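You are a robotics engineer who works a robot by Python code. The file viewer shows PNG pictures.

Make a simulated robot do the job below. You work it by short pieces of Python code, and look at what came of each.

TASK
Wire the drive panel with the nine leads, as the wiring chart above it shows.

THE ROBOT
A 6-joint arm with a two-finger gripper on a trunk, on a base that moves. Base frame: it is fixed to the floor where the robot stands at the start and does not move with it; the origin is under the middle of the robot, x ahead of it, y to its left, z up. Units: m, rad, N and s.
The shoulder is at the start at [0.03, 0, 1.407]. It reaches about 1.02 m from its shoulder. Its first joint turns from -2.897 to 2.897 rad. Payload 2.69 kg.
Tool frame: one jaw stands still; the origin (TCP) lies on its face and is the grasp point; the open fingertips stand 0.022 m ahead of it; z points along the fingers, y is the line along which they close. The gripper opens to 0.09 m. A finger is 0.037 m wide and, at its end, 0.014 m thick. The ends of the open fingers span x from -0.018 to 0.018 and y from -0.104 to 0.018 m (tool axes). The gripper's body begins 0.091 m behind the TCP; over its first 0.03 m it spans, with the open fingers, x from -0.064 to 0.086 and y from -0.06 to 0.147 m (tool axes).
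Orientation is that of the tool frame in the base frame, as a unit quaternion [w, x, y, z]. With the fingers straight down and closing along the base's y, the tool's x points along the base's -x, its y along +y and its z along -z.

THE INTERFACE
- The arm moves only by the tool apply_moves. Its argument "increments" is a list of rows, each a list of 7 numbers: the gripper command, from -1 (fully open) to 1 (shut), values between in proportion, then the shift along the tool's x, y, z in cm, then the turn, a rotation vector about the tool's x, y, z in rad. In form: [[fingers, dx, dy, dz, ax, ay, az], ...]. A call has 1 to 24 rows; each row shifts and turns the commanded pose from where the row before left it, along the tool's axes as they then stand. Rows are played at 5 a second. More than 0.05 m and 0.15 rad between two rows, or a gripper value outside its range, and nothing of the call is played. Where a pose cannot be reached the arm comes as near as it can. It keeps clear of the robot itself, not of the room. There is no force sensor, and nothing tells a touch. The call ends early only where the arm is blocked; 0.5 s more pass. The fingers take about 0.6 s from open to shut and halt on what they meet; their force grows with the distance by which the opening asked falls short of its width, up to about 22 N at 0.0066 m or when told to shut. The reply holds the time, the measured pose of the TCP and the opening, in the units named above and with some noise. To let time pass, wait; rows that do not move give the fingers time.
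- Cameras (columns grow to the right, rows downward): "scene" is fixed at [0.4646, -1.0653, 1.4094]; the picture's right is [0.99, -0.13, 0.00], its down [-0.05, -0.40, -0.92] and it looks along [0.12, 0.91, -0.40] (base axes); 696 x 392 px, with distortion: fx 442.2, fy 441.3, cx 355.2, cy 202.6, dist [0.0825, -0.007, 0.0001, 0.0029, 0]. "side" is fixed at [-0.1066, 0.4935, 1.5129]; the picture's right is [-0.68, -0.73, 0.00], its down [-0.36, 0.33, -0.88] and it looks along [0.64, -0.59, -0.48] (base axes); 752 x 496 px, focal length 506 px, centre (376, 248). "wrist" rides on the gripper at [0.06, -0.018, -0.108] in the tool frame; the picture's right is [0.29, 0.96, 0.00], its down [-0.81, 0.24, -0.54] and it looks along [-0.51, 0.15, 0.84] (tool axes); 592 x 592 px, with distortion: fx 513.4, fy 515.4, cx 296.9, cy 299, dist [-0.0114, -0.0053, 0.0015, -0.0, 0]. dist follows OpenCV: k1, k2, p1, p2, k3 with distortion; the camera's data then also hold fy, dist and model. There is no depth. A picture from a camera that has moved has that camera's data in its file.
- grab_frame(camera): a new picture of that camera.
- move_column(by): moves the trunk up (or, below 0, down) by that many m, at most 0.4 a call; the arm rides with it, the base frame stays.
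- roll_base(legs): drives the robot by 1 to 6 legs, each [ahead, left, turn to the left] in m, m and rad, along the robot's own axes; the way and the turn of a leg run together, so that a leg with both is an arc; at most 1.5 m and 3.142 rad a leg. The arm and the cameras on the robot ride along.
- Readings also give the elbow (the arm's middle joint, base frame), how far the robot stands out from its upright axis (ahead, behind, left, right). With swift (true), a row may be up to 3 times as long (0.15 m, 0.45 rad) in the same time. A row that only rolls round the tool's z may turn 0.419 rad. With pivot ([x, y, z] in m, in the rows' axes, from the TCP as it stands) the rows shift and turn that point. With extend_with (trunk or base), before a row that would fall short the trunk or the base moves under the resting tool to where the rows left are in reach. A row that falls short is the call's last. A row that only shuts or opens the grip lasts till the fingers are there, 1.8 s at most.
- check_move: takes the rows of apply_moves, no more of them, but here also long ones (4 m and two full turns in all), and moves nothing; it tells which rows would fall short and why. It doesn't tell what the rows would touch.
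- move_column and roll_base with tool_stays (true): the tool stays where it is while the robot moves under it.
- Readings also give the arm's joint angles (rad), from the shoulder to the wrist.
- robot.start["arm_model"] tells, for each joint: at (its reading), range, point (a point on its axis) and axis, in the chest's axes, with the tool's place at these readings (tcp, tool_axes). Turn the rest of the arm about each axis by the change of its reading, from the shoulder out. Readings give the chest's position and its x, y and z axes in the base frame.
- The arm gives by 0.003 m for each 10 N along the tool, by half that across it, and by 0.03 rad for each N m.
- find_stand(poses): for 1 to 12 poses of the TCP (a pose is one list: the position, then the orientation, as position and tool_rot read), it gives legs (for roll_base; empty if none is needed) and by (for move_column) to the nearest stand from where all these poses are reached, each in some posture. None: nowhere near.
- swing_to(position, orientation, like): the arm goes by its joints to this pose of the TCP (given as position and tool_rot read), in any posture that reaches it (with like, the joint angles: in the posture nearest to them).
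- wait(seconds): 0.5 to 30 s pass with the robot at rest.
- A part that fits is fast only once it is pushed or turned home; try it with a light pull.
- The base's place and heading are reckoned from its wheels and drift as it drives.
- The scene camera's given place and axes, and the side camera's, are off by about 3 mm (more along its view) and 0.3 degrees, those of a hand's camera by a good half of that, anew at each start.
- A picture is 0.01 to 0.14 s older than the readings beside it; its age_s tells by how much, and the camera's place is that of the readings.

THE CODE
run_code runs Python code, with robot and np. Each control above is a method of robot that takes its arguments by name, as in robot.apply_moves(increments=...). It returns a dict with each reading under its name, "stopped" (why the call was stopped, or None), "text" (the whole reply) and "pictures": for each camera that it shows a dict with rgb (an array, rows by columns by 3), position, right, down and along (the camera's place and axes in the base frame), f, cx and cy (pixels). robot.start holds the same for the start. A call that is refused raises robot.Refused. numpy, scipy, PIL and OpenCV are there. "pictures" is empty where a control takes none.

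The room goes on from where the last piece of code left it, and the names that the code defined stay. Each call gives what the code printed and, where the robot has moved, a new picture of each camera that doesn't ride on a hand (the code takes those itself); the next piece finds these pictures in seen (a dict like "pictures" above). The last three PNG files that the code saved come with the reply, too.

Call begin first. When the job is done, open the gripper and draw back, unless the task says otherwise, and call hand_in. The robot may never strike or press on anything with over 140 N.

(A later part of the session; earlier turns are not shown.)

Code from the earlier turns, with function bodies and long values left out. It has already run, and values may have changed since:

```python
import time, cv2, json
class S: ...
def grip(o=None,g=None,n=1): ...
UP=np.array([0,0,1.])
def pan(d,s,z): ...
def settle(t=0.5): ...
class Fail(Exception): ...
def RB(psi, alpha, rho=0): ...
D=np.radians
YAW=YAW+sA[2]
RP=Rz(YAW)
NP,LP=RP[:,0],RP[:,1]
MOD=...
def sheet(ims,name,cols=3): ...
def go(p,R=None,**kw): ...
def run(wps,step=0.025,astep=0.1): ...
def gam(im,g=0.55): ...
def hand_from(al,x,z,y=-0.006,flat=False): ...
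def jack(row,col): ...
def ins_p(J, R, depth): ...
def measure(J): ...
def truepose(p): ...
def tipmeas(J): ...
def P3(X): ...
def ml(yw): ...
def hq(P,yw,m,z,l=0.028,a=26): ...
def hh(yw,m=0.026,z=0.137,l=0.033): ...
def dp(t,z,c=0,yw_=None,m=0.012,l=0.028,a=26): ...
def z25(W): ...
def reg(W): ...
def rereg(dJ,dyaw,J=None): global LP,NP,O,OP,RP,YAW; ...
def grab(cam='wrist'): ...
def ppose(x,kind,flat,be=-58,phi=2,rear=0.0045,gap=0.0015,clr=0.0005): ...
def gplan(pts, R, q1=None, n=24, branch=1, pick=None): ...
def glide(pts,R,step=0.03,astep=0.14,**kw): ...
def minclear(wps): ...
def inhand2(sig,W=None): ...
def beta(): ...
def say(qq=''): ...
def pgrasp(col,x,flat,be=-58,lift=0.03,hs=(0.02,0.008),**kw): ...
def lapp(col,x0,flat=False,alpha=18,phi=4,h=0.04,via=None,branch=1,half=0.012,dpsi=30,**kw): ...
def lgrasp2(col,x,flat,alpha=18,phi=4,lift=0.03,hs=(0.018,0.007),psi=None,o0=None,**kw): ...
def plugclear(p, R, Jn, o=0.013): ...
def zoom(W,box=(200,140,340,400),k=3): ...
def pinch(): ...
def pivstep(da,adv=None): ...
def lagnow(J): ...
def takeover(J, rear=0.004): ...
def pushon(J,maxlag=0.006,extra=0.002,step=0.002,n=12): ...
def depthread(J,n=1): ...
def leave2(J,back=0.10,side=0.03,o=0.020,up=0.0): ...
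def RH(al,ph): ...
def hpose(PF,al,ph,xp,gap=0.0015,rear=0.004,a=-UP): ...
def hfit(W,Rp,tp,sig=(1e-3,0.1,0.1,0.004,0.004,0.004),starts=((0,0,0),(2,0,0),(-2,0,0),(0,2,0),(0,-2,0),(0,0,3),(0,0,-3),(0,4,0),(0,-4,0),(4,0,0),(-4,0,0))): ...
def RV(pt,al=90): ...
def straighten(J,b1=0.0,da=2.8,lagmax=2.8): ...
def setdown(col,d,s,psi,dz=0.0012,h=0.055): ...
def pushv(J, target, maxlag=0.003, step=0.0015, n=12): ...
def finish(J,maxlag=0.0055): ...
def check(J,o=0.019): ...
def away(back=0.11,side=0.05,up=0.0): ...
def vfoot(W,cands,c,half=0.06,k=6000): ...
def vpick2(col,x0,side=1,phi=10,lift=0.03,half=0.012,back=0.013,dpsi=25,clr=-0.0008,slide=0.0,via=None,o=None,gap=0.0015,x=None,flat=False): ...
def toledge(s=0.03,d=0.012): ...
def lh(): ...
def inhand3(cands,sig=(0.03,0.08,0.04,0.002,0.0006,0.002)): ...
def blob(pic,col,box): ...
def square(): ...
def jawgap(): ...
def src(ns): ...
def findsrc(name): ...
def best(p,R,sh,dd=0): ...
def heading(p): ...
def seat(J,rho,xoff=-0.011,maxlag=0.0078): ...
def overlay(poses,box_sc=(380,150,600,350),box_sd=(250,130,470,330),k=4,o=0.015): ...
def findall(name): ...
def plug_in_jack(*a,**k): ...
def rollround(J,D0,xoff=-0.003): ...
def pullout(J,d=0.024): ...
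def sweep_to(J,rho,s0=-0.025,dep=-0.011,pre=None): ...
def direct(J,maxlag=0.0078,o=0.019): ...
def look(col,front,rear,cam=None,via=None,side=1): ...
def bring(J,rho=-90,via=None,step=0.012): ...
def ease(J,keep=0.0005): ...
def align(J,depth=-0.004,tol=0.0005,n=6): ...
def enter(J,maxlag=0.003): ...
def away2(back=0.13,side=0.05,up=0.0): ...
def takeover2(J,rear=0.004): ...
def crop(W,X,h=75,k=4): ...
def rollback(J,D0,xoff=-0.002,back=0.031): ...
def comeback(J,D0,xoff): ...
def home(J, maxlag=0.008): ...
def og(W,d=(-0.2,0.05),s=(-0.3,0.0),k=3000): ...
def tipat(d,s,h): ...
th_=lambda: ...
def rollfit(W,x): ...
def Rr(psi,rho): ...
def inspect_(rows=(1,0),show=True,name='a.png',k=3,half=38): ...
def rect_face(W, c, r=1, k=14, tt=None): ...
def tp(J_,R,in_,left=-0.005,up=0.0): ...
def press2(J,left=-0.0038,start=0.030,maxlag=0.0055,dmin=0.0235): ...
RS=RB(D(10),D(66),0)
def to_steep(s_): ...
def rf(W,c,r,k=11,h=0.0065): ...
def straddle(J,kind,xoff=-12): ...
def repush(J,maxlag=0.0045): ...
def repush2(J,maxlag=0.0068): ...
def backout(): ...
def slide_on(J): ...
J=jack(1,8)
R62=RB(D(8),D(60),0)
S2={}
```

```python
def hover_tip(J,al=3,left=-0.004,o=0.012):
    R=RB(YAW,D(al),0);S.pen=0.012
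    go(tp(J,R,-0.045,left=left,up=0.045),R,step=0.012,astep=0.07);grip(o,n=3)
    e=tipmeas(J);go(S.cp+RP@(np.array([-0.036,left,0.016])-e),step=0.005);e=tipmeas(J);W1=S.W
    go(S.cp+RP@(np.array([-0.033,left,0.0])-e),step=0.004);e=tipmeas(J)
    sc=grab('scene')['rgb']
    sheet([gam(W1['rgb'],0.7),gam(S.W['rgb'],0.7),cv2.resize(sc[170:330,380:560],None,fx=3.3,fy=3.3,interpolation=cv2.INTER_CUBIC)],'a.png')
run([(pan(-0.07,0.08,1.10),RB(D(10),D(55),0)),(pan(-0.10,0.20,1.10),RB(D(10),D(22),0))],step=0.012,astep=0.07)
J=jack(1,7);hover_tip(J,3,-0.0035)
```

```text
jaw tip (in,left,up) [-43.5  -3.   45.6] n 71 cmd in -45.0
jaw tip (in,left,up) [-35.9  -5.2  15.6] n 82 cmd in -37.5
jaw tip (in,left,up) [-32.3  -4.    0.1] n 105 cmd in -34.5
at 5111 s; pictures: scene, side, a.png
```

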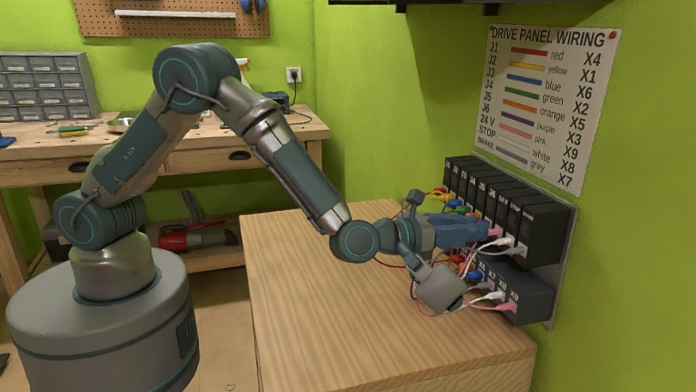

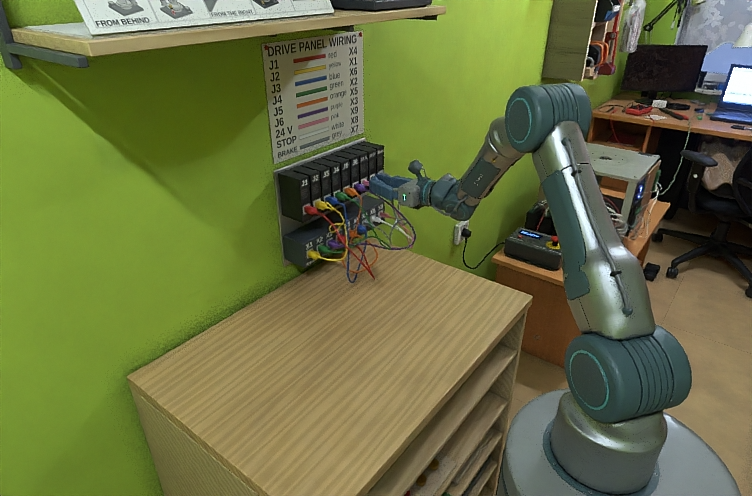

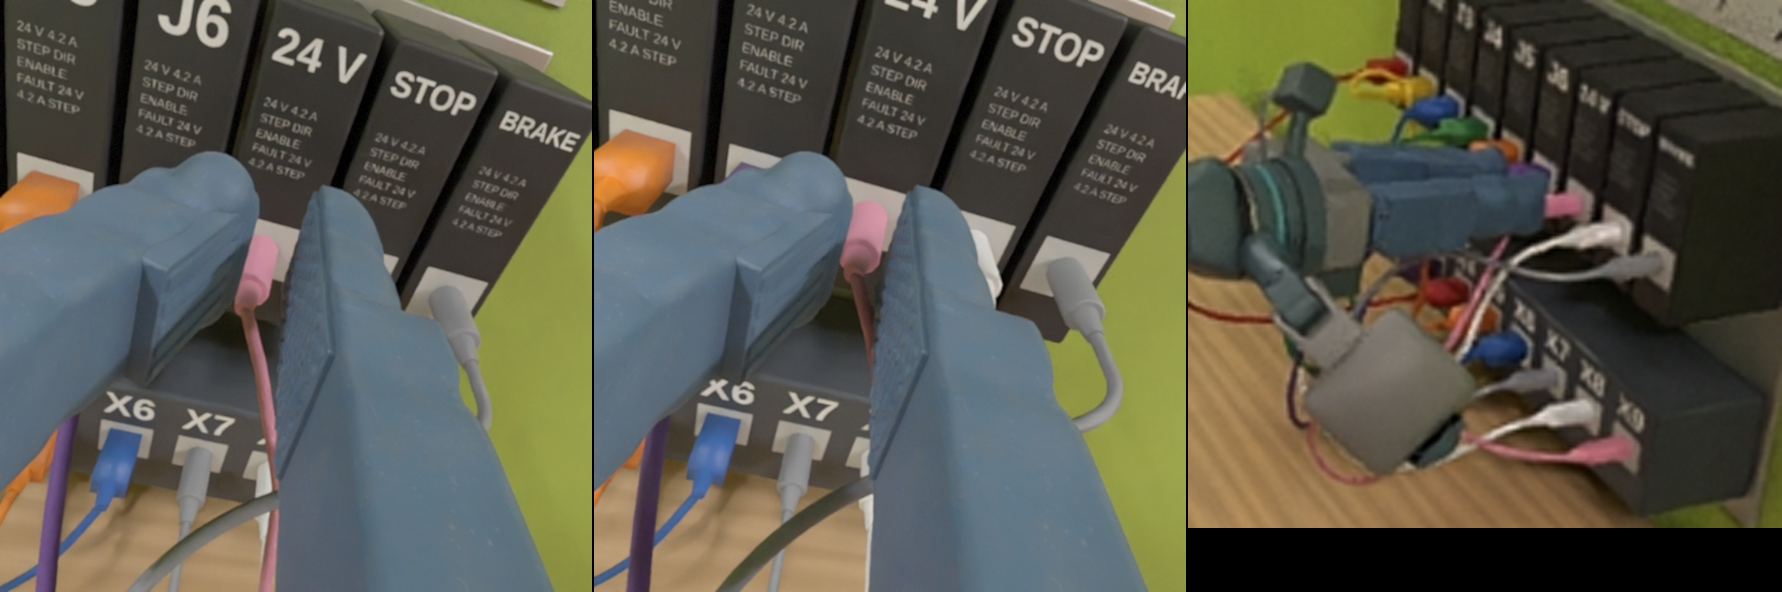

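```python
press2(J,left=-0.0028,start=0.030,maxlag=0.0052,dmin=0.0235)
```

```text
jaw tip (in,left,up) [-32.3  -3.9   0.1] n 105 cmd in -34.5
jaw tip (in,left,up) [-29.9  -2.1  -0.2] n 101 cmd in -32.2
jaw tip (in,left,up) [-28.5  -1.5   0.1] n 101 cmd in -30.7
   lag 0.1
jaw tip (in,left,up) [-27.3  -1.7   0.4] n 100 cmd in -29.2
   lag 0.3
jaw tip (in,left,up) [-26.3  -2.    0.9] n 99 cmd in -27.7
   lag 0.8
jaw tip (in,left,up) [-25.9  -2.7   0.8] n 99 cmd in -26.2
   lag 2.0
jaw tip (in,left,up) [-25.5  -3.6   0.3] n 100 cmd in -24.7
   lag 3.1
jaw tip (in,left,up) [-25.2  -3.7   0.8] n 100 cmd in -23.2
   lag 4.2
jaw tip (in,left,up) [-25.   -4.    0.9] n 100 cmd in -21.7
   lag 5.5
jaw tip (in,left,up) [-32.7  -1.6  -0. ] n 103 cmd in -34.2
at 5121 s; pictures: scene, side, a.png
```

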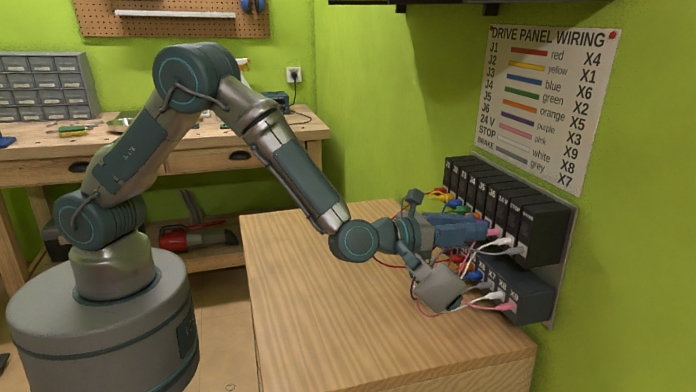

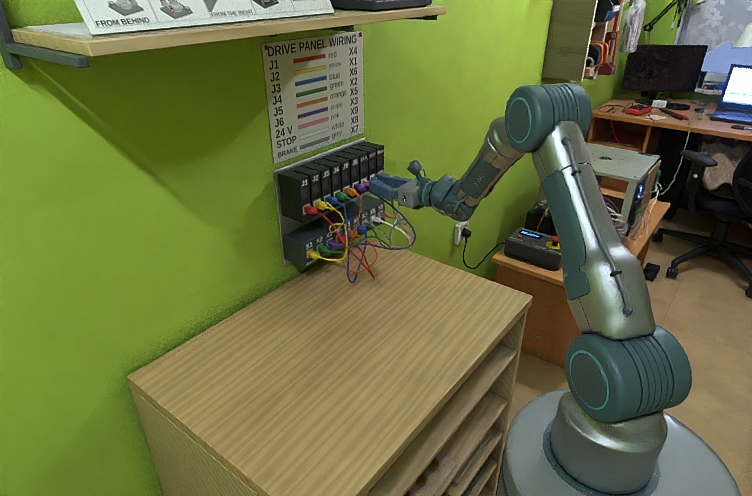

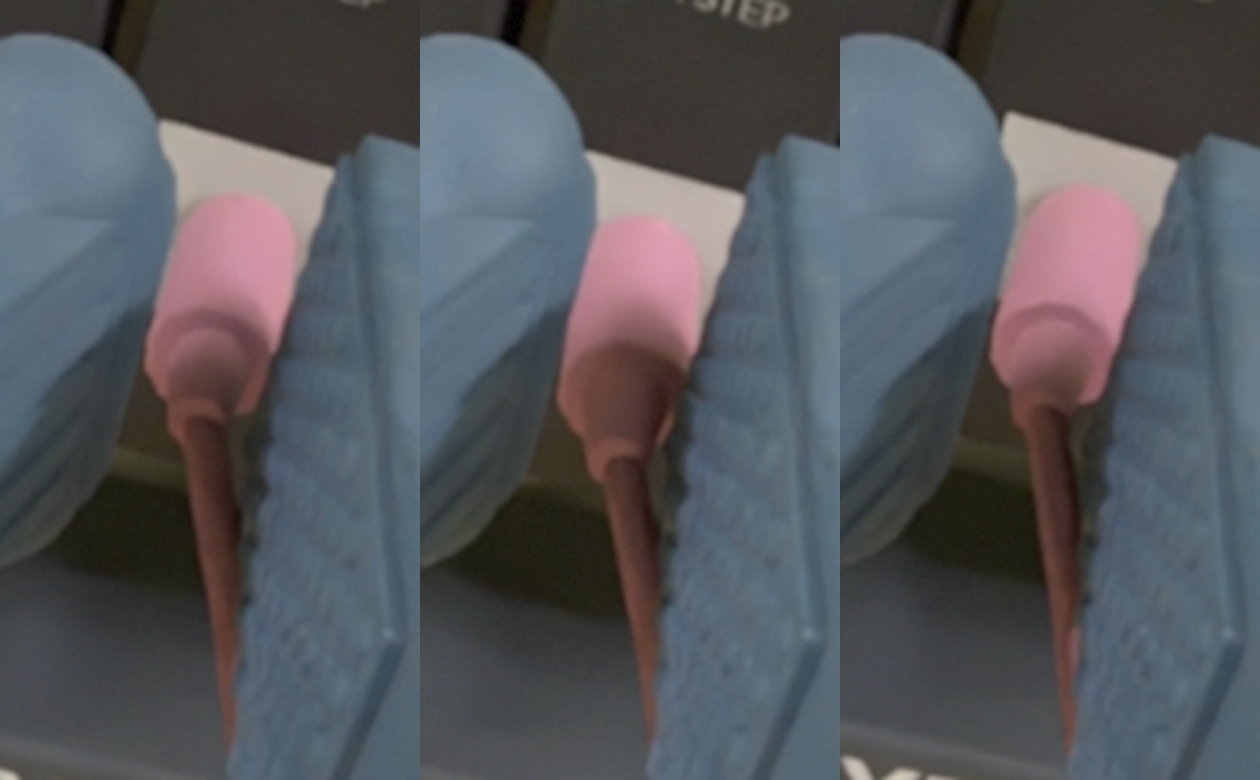

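```python
S.kind='barrel';go(S.cp-NP*0.003,step=0.002);grip(0.0152,n=3);settle()
W=grab();t,Rt,info=truepose(W)
dep,R_,t_,im=plug_in_jack(W,t,Rt,J,0.010,starts=((0,0),(-3,0),(3,0)))
sheet([gam(im,0.7),gam(W['rgb'],0.7)],'a.png');print(W['opening'])
```

```text
plug in jack (40, 0.8) depth 8.3 yaw -4.1 pitch 1.0 in tool [-8.  -1.8 55.9] beta 4.1 side 4.2
0.0148
at 5123 s; pictures: scene, side, a.png
```

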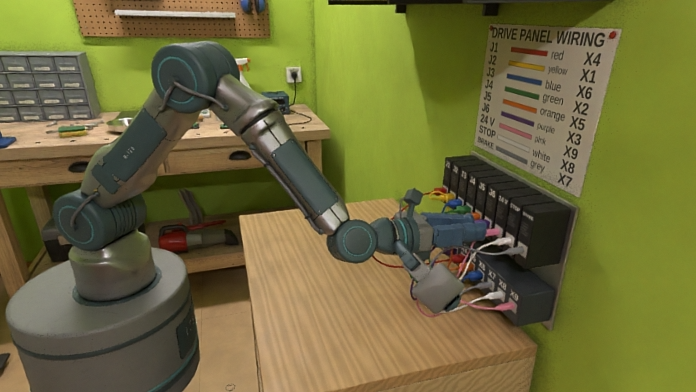

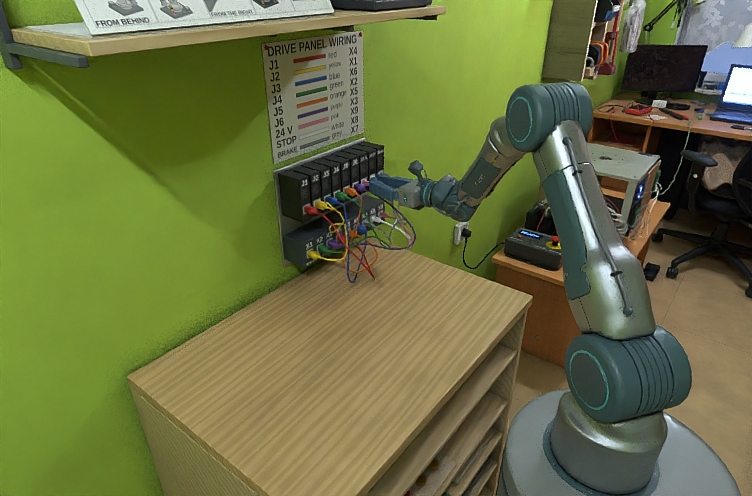

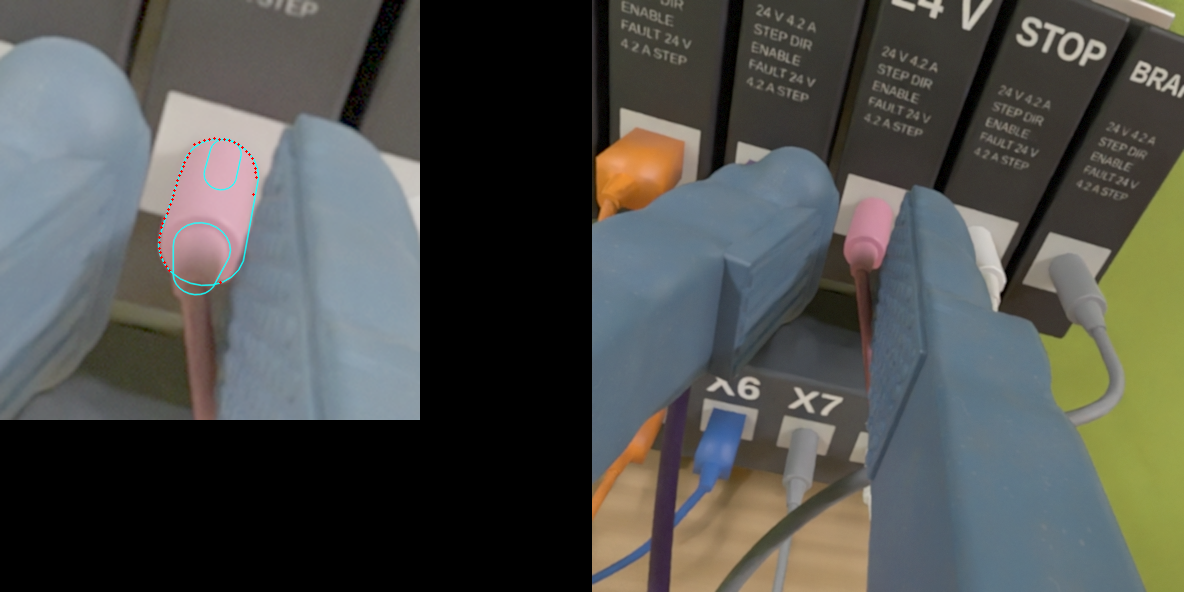

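```python
def repush3(J,o_rel,maxlag=0.0062):
    nl=MOD[S.kind]['nl'];S.Jg=J+S.cR[:,1]*0.0006
    for i in range(4):
        e=measure(S.Jg)-[nl-0.0018,0,0]
        if abs(e[0])<0.001 and -0.0006<e[1]<0.0003 and abs(e[2])<0.001: break
        go(S.cp-RP@e*0.7,step=0.002)
    ims=[zoom(S.W)]
    o=grip(g=1,n=2);e0=measure(J);ims.append(zoom(S.W));c0=S.cp.copy();print('opening',o)
    if o<0.009: sheet(ims+[S.W['rgb']],'a.png');raise Fail('grip')
    for i in range(1,8):
        go(c0+NP*0.0018*i,step=0.002);e=measure(J);lag=0.0018*i-(e[0]-e0[0]);print('   lag %.1f'%(lag*1000),S.last['opening'])
        if lag>maxlag or e[0]>e0[0]+0.002 or S.last['opening']<0.009: break
    ims.append(zoom(S.W));go(S.cp-NP*max(lag-0.0035,0),step=0.002);grip(o_rel,n=3);go(S.cp-NP*0.007+S.cR[:,1]*0.0003,step=0.002);measure(J);ims.append(zoom(S.W))
    dep,R_,t_,im=plug_in_jack(S.W,S.t,S.Rt,J,nl,starts=((0,0),(-3,0),(3,0)));sheet(ims,'a.png',cols=4)
S.kind='barrel';S.flat=False;nl=0.010;S.Rh,S.th=hand_from(0,-12,25.4,-0.0061,False);R=RB(YAW,0,0);S.Jg=J+R[:,1]*0.0008;S.pen=0.012
off=S.cp-t
go(ins_p(S.Jg,R,nl-0.030)+off,R,step=0.003,astep=0.02)
e=measure(S.Jg);go(S.cp+RP@(np.array([nl-0.024,0,0])-e),step=0.003)
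slide_on(J);repush3(J,0.0152)
```

```text
tip (in,left,up) mm [-19.68  -0.6    0.33] axis yaw 0.1 pitch -0.0 n 105 read [-20.4  -1.9   2. ]
tip (in,left,up) mm [-14.44   0.15  -0.11] axis yaw 0.1 pitch -0.0 n 101 read [-14.9  -1.6   0.7]
tip (in,left,up) mm [-6.59 -0.63 -0.12] axis yaw 0.1 pitch -0.1 n 98 read [-6.8 -1.2  2.1]
tip (in,left,up) mm [ 5.25  0.15 -0.2 ] axis yaw 0.1 pitch -0.1 n 87 read [ 5.6 -1.   0.9]
tip (in,left,up) mm [ 7.8  -0.59  0.42] axis yaw 0.1 pitch -0.0 n 84 read [ 7.1 -2.5  1.9]
tip (in,left,up) mm [ 8.11 -0.89  0.64] axis yaw 0.1 pitch -0.1 n 86 read [ 7.3 -2.9  2.1]
opening 0.0112
tip (in,left,up) mm [ 8.11 -0.95  0.63] axis yaw 0.2 pitch -0.1 n 88 read [ 7.3 -2.7  2.2]
   lag 1.8 0.0112
tip (in,left,up) mm [ 8.1  -0.93  0.61] axis yaw 0.2 pitch -0.1 n 88 read [ 7.4 -2.7  2.2]
   lag 3.6 0.0112
tip (in,left,up) mm [ 8.3  -0.87  0.56] axis yaw 0.2 pitch -0.2 n 87 read [ 7.6 -3.   2.1]
   lag 5.2 0.0112
tip (in,left,up) mm [ 8.34 -0.92  0.51] axis yaw 0.4 pitch -0.3 n 85 read [ 7.5 -2.7  2.1]
   lag 7.0 0.0112
tip (in,left,up) mm [ 5.15 -0.7   0.4 ] axis yaw -0.1 pitch 0.0 n 89 read [ 5.2 -1.8  1.3]
plug in jack (53, 0.75) depth 9.0 yaw -0.0 pitch 1.0 in tool [-12.6  -6.8  29.2] beta 0.9 side -0.1
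at 5138 s; pictures: scene, side, a.png
```

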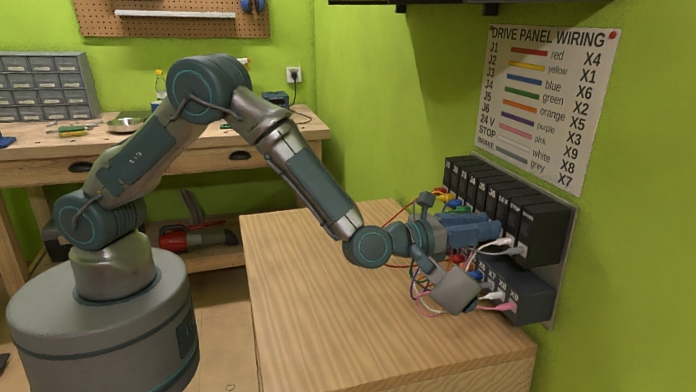

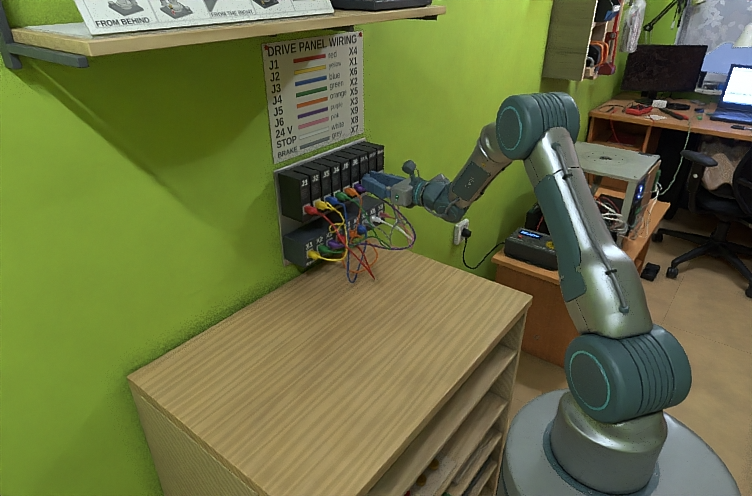

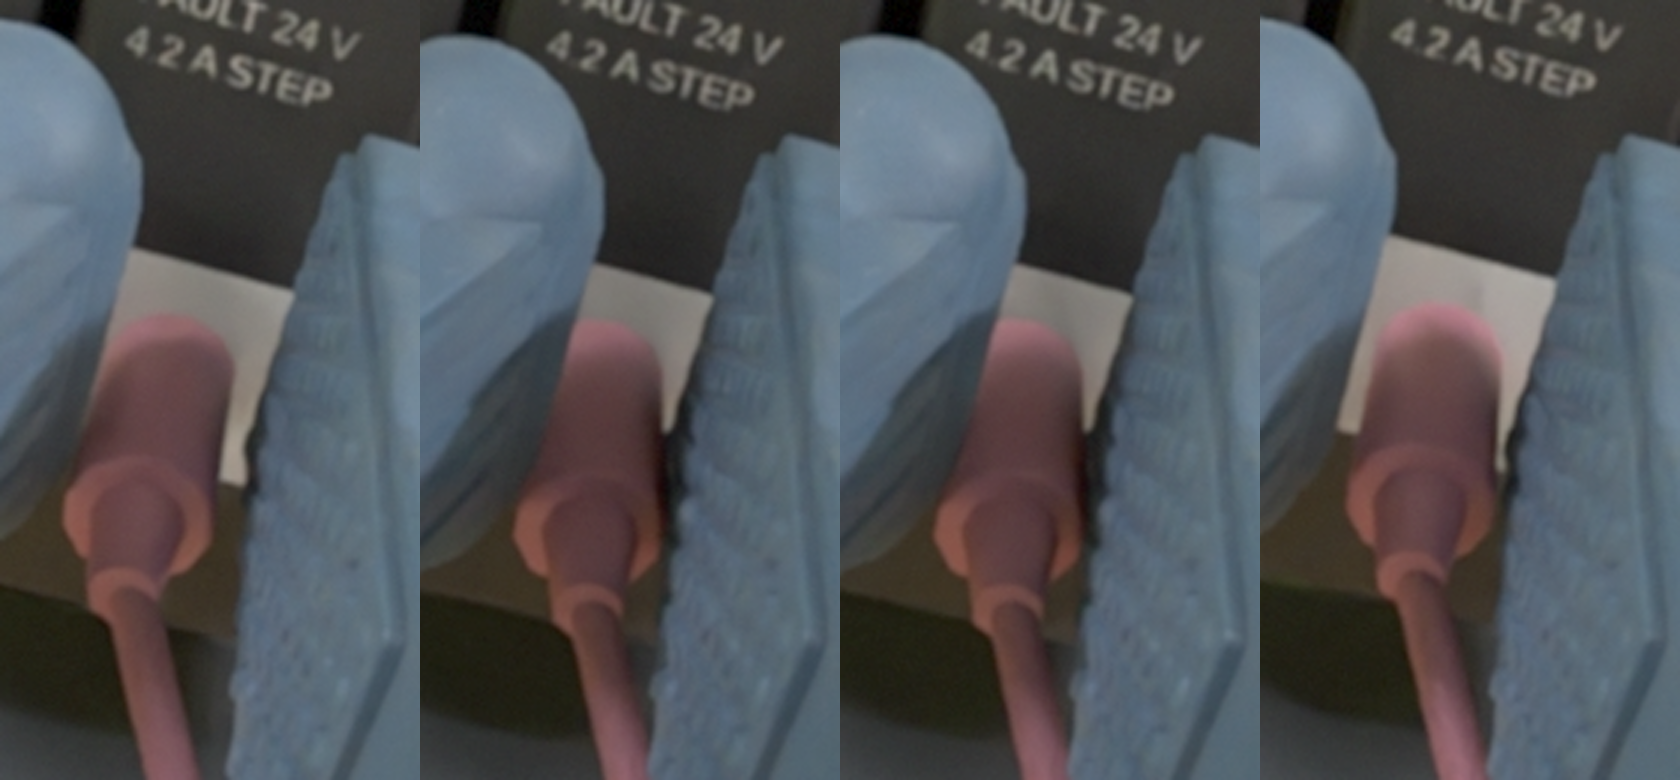

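```python
backout()
J=jack(1,6);S.kind='rect';S.flat=True;nl=0.013;S.Rh,S.th=hand_from(0,-12,29.5,-0.0071,True);R=RB(YAW,0,0);S.Jg=J+R[:,1]*0.0008;S.pen=0.012
go(ins_p(S.Jg,R,nl-0.04)+UP*0.035,R,step=0.01,astep=0.06);grip(0.0185,n=3)
e=measure(S.Jg);go(S.cp+RP@(np.array([nl-0.025,0,0.012])-e),step=0.005);e=measure(S.Jg);go(S.cp+RP@(np.array([nl-0.022,0,0])-e),step=0.004);e=measure(S.Jg)
dep,R_,t_,im=plug_in_jack(S.W,S.t,S.Rt,J,nl,starts=((0,0),(-3,0),(3,0)))
sc=grab('scene')['rgb'];sheet([gam(im,0.7),gam(S.W['rgb'],0.7),cv2.resize(sc[170:330,380:560],None,fx=3.3,fy=3.3,interpolation=cv2.INTER_CUBIC)],'a.png')
```

```text
tip (in,left,up) mm [-24.76  -1.66  36.24] axis yaw -0.1 pitch 0.0 n 85 read [-25.3  -2.4  36.9]
tip (in,left,up) mm [-12.53   1.24  11.35] axis yaw -0.0 pitch 0.0 n 91 read [-12.5  -0.6  12. ]
tip (in,left,up) mm [-9.2  -0.66  0.06] axis yaw -0.1 pitch 0.0 n 103 read [-10.   -1.7   1.4]
plug in jack (65, 0.84) depth 12.3 yaw -3.8 pitch 0.5 in tool [-12.2  -9.   51. ] beta 0.5 side 3.7
at 5148 s; pictures: scene, side, a.png
```

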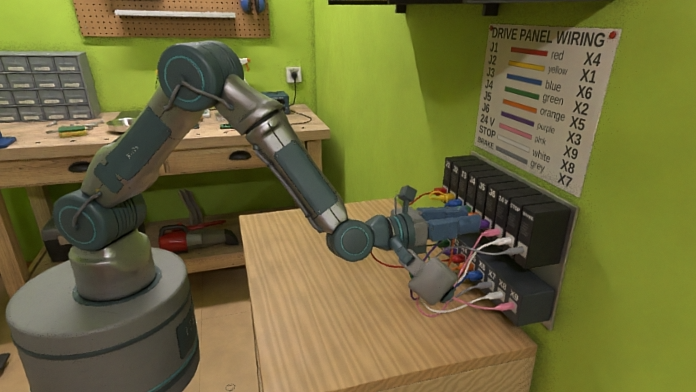

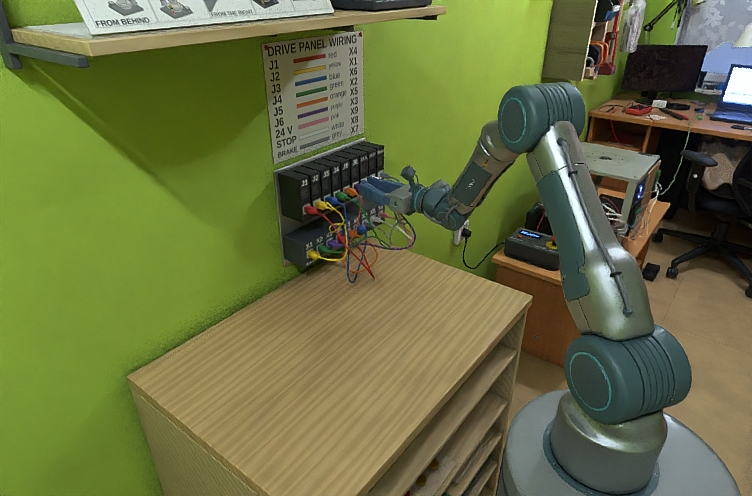

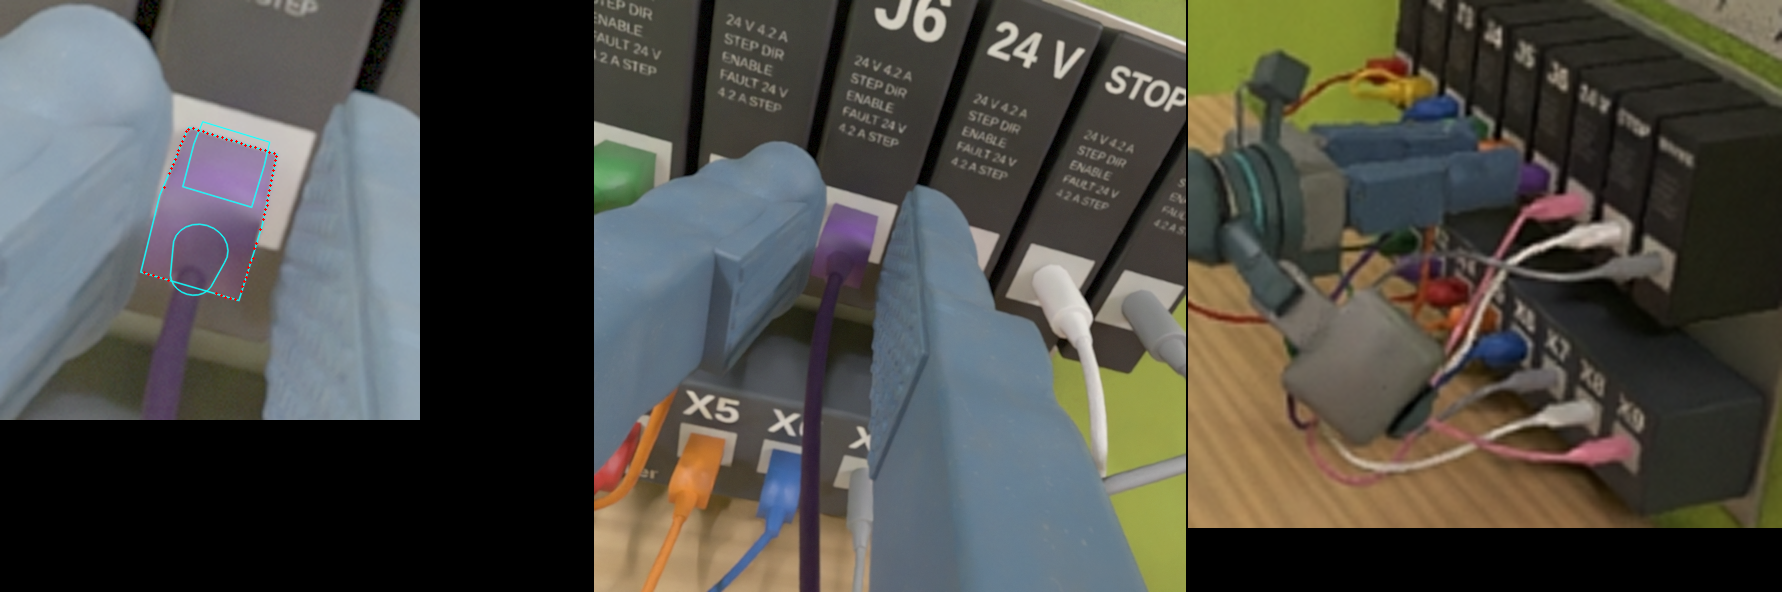

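```python
slide_on(J);repush3(J,0.0172)
```

```text
tip (in,left,up) mm [-9.18 -0.66  0.09] axis yaw -0.1 pitch 0.0 n 104 read [-9.9 -1.8  1.5]
tip (in,left,up) mm [-4.75 -0.56 -0.23] axis yaw -0.0 pitch 0.0 n 98 read [-5.3 -1.8  1.6]
tip (in,left,up) mm [ 7.09  0.65 -0.31] axis yaw 0.3 pitch -0.0 n 82 read [ 6.5 -1.   0.8]
tip (in,left,up) mm [11.91 -0.4  -0.76] axis yaw 0.1 pitch -0.1 n 79 read [11.9 -1.9  1.1]
tip (in,left,up) mm [12.24 -0.97 -0.84] axis yaw -0.1 pitch -0.3 n 84 read [12.1 -2.4  0.9]
opening 0.0135
tip (in,left,up) mm [12.26 -0.96 -0.85] axis yaw -0.1 pitch -0.4 n 82 read [12.1 -2.3  0.9]
   lag 1.8 0.0135
tip (in,left,up) mm [12.23 -0.97 -0.83] axis yaw 0.0 pitch -0.4 n 84 read [12.2 -2.3  0.9]
   lag 3.6 0.0135
tip (in,left,up) mm [12.56 -0.81 -0.84] axis yaw 0.2 pitch -0.6 n 82 read [12.3 -2.7  0.5]
   lag 5.1 0.0135
tip (in,left,up) mm [12.6  -0.79 -0.83] axis yaw 0.2 pitch -0.6 n 81 read [12.4 -2.7  0.5]
   lag 6.8 0.0135
tip (in,left,up) mm [ 8.4  -1.58  0.31] axis yaw -0.0 pitch -0.1 n 85 read [ 8.2 -3.8  1.1]
plug in jack (59, 1.0) depth 12.9 yaw -1.0 pitch -0.0 in tool [-12.4  -8.9  34. ] beta 0.0 side 1.0
at 5162 s; pictures: scene, side, a.png
```

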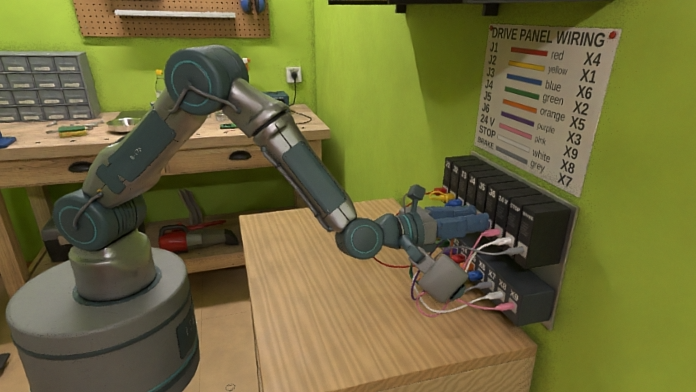

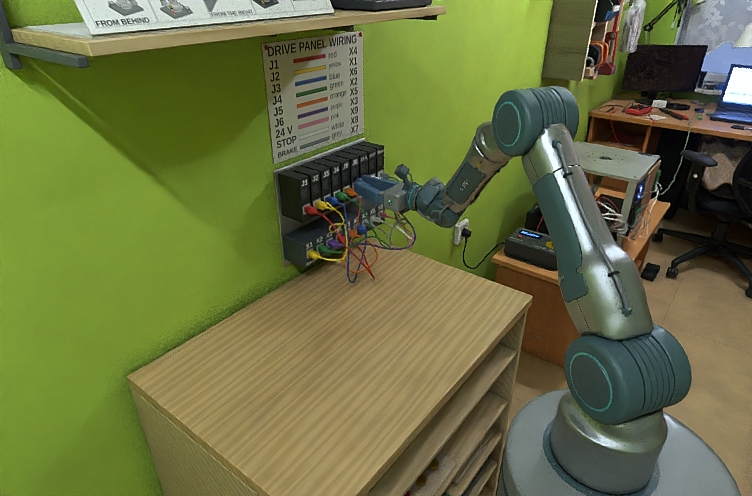

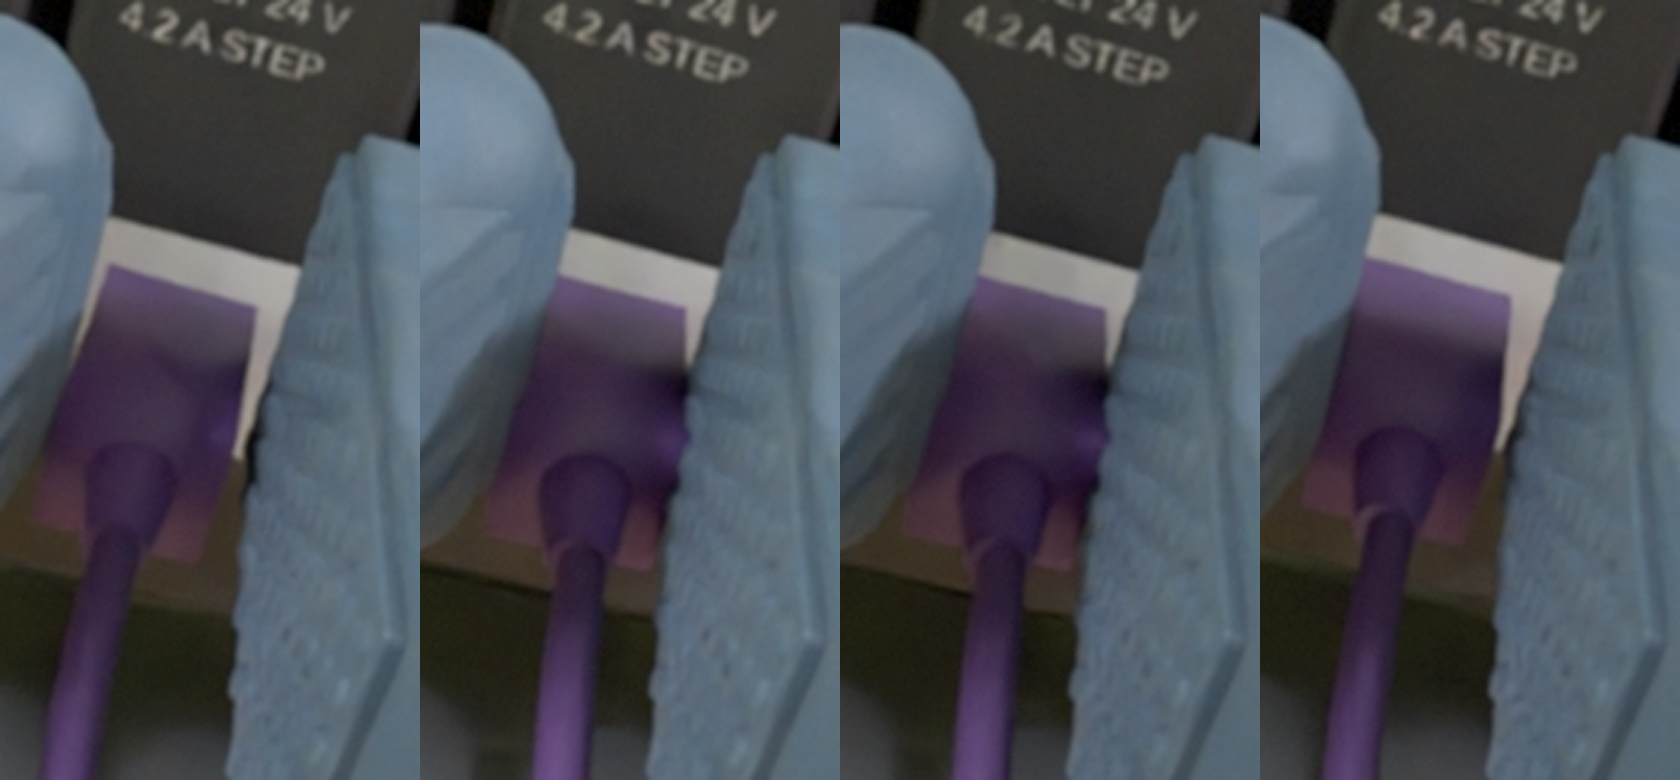

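```python
backout();S.pen=0.004
go(S.cp-NP*0.02+UP*0.03,step=0.01)
grip(0.09,n=2)
def steep_pass():
    run([(pan(-0.10,0.25,1.10),RB(D(10),D(25),0)),(pan(-0.07,0.285,1.10),RB(D(8),D(52),0))],step=0.012,astep=0.07)
    S2={}
    go(pan(-0.040,0.322,1.078),R62,step=0.012,astep=0.05);settle();S2[9]=grab()
    for c in range(8,0,-1):
        go(pan(-0.041,c*0.036,1.088),RS if c<8 else RB(D(10),D(62),0),step=0.012,astep=0.05);settle();S2[c]=grab()
    print({c:P3(S2[c]['position']).round(3) for c in S2})
    sheet([rf(S2[c],c,1) for c in range(1,10)],'a.png',cols=5)
    sheet([rf(S2[c+1],c,0) for c in range(1,9)]+[rf(S2[8],9,0)],'b.png',cols=5)
    return S2
S3=steep_pass()
```

```text
{9: array([-0.042,  0.307,  1.201]), 8: array([-0.039,  0.272,  1.21 ]), 7: array([-0.03 ,  0.236,  1.212]), 6: array([-0.031,  0.2  ,  1.211]), 5: array([-0.031,  0.163,  1.211]), 4: array([-0.029,  0.127,  1.211]), 3: array([-0.03 ,  0.095,  1.21 ]), 2: array([-0.028,  0.057,  1.209]), 1: array([-0.03 ,  0.019,  1.209])}
at 5188 s; pictures: scene, side, a.png, b.png
```

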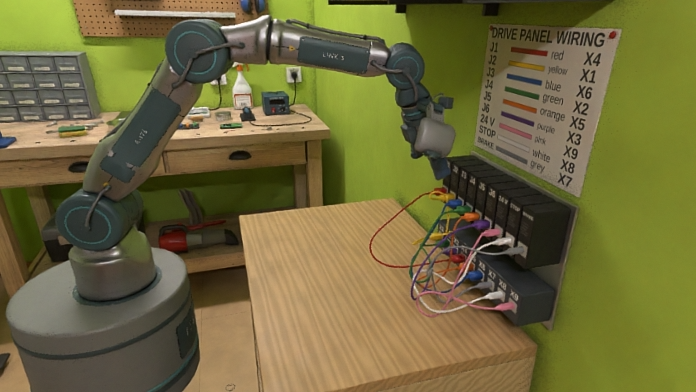

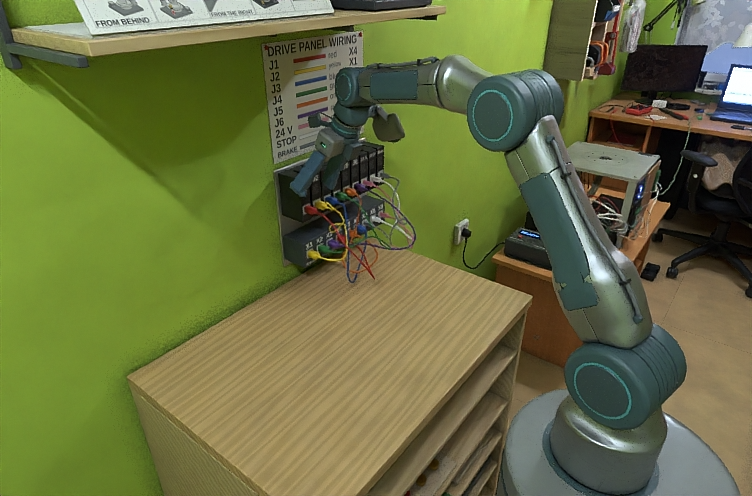

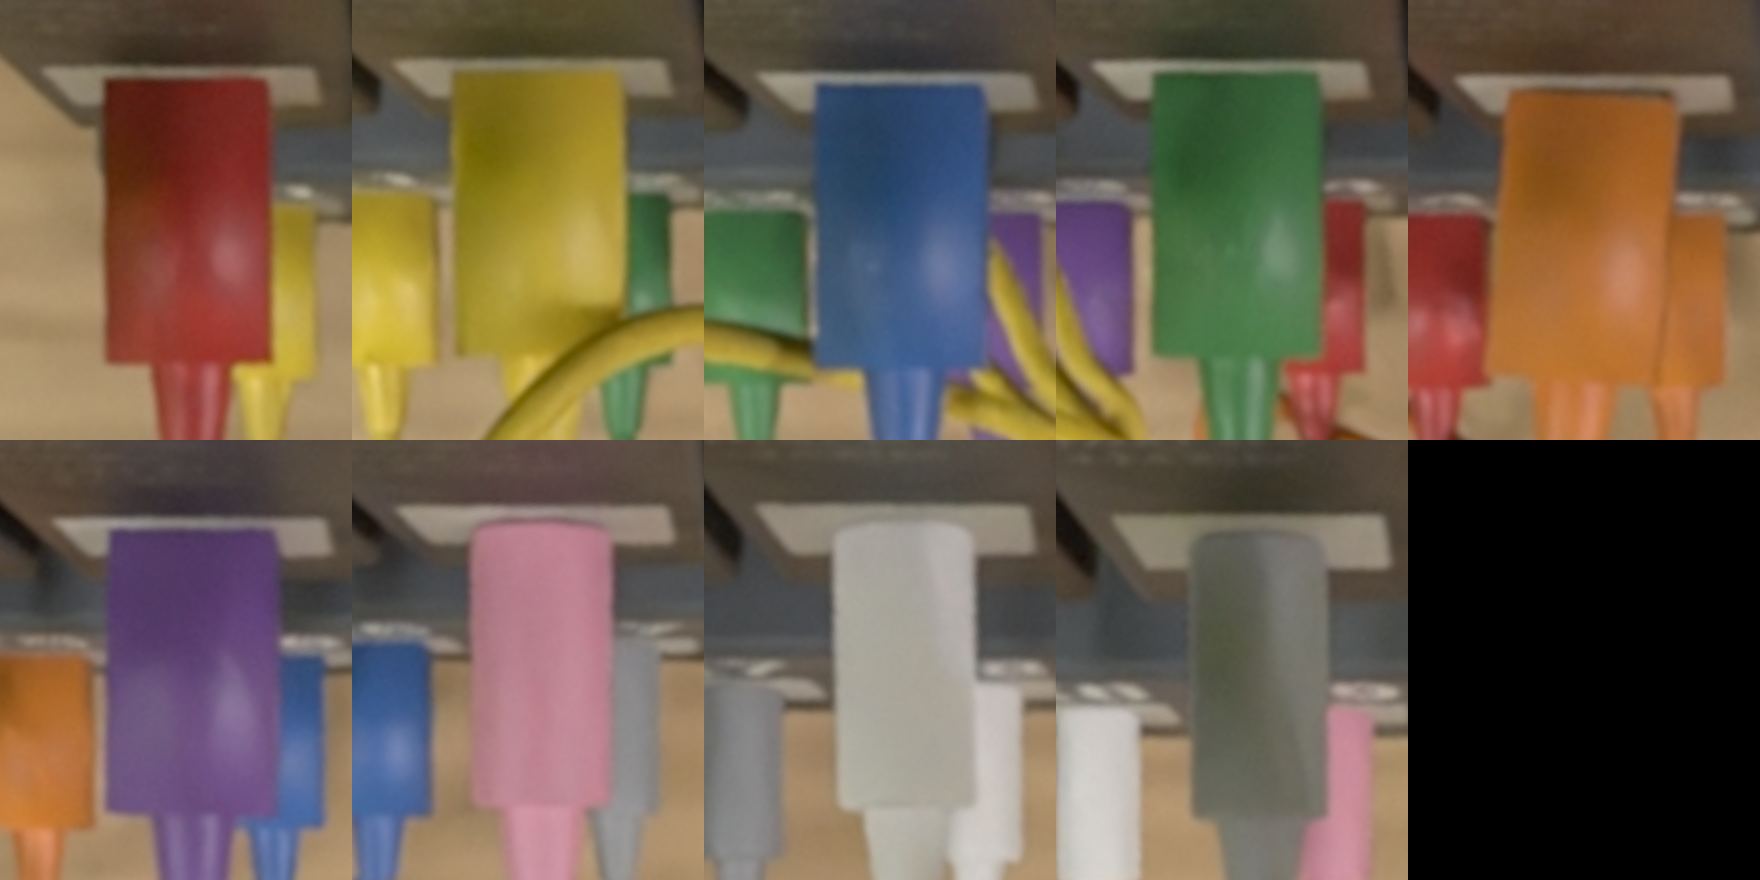

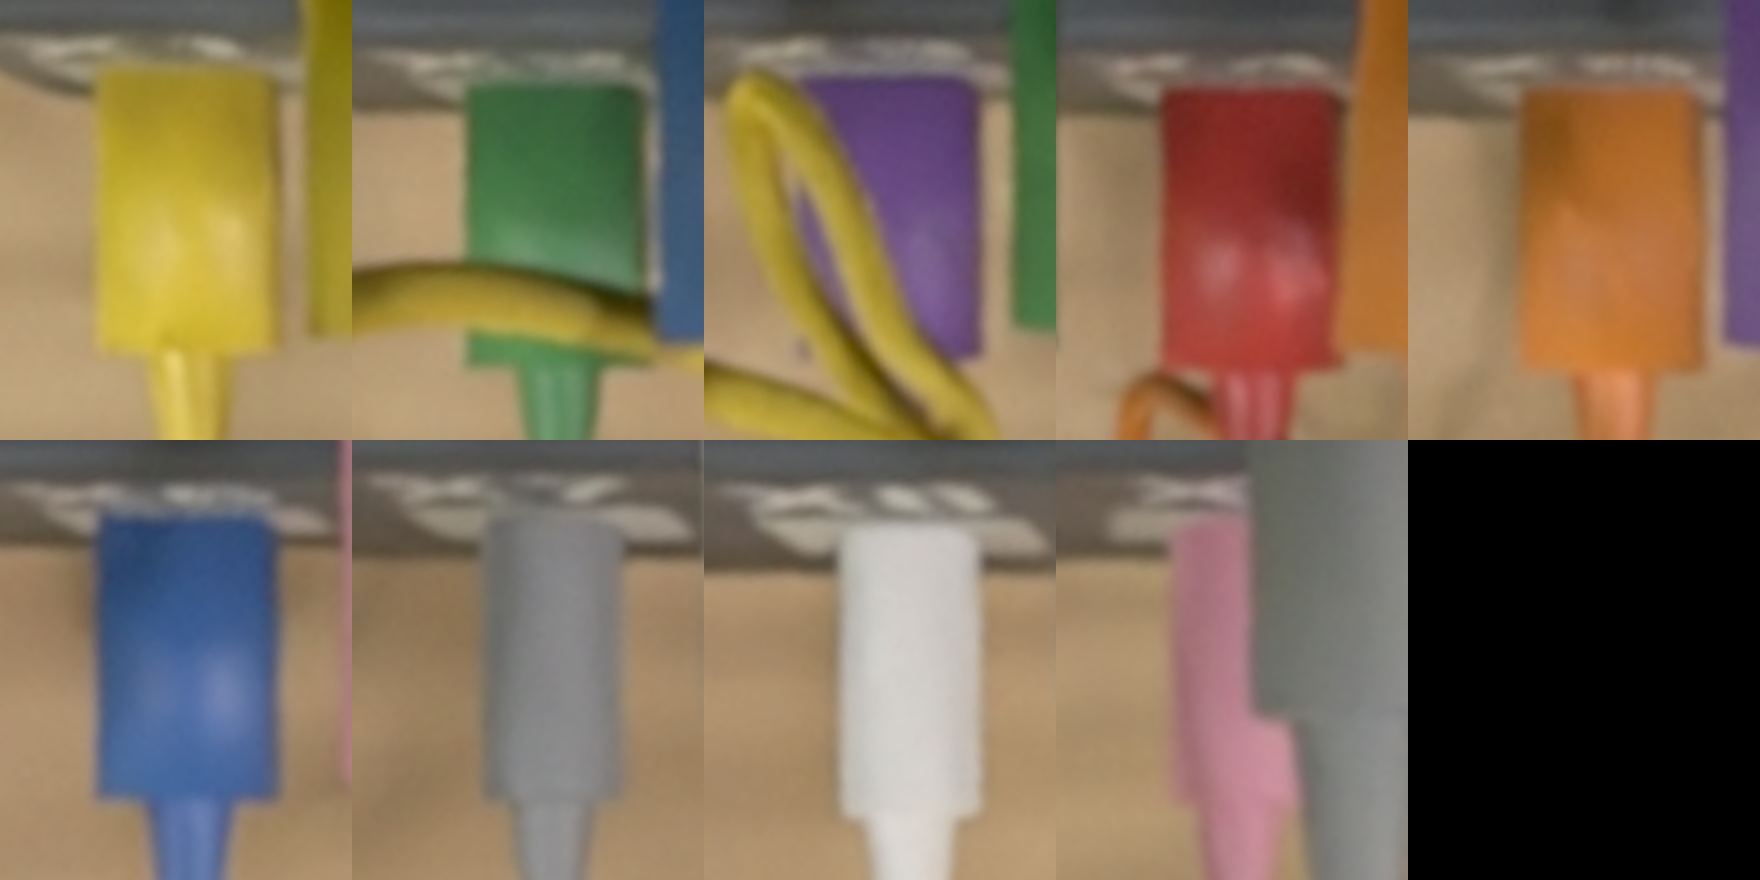

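```python
run([(pan(-0.07,0.07,1.10),RB(D(10),D(55),0)),(pan(-0.10,0.14,1.10),RB(D(10),D(22),0))],step=0.012,astep=0.07)
J=jack(1,5);S.kind='rect';S.flat=True;nl=0.013;S.Rh,S.th=hand_from(0,-11,33.5,-0.0071,True);R=RB(YAW,0,0);S.Jg=J+R[:,1]*0.0008;S.pen=0.012
go(ins_p(S.Jg,R,nl-0.035)+UP*0.035,R,step=0.01,astep=0.06);grip(0.0163,n=3)
e=measure(S.Jg);go(S.cp+RP@(np.array([nl-0.022,0,0.012])-e),step=0.005);e=measure(S.Jg);go(S.cp+RP@(np.array([nl-0.018,0,0])-e),step=0.004);e=measure(S.Jg)
dep,R_,t_,im=plug_in_jack(S.W,S.t,S.Rt,J,nl,starts=((0,0),(-3,0),(3,0)))
sc=grab('scene')['rgb'];sheet([gam(im,0.7),gam(S.W['rgb'],0.7),cv2.resize(sc[170:330,380:560],None,fx=3.3,fy=3.3,interpolation=cv2.INTER_CUBIC)],'a.png');print(S.last['opening'])
```

```text
tip (in,left,up) mm [-19.9   -2.47  34.47] axis yaw -0.1 pitch -0.2 n 94 read [-20.4  -3.4  35.3]
tip (in,left,up) mm [-8.94  1.36 12.66] axis yaw -0.1 pitch -0.2 n 92 read [-9.3  1.9 14.7]
tip (in,left,up) mm [-5.86  0.64  0.09] axis yaw -0.1 pitch -0.2 n 97 read [-6.2 -1.1  0.1]
plug in jack (36, 0.51) depth 12.1 yaw -1.5 pitch 0.2 in tool [-11.2  -7.9  51.5] beta 0.4 side 1.4
0.0166
at 5199 s; pictures: scene, side, a.png
```

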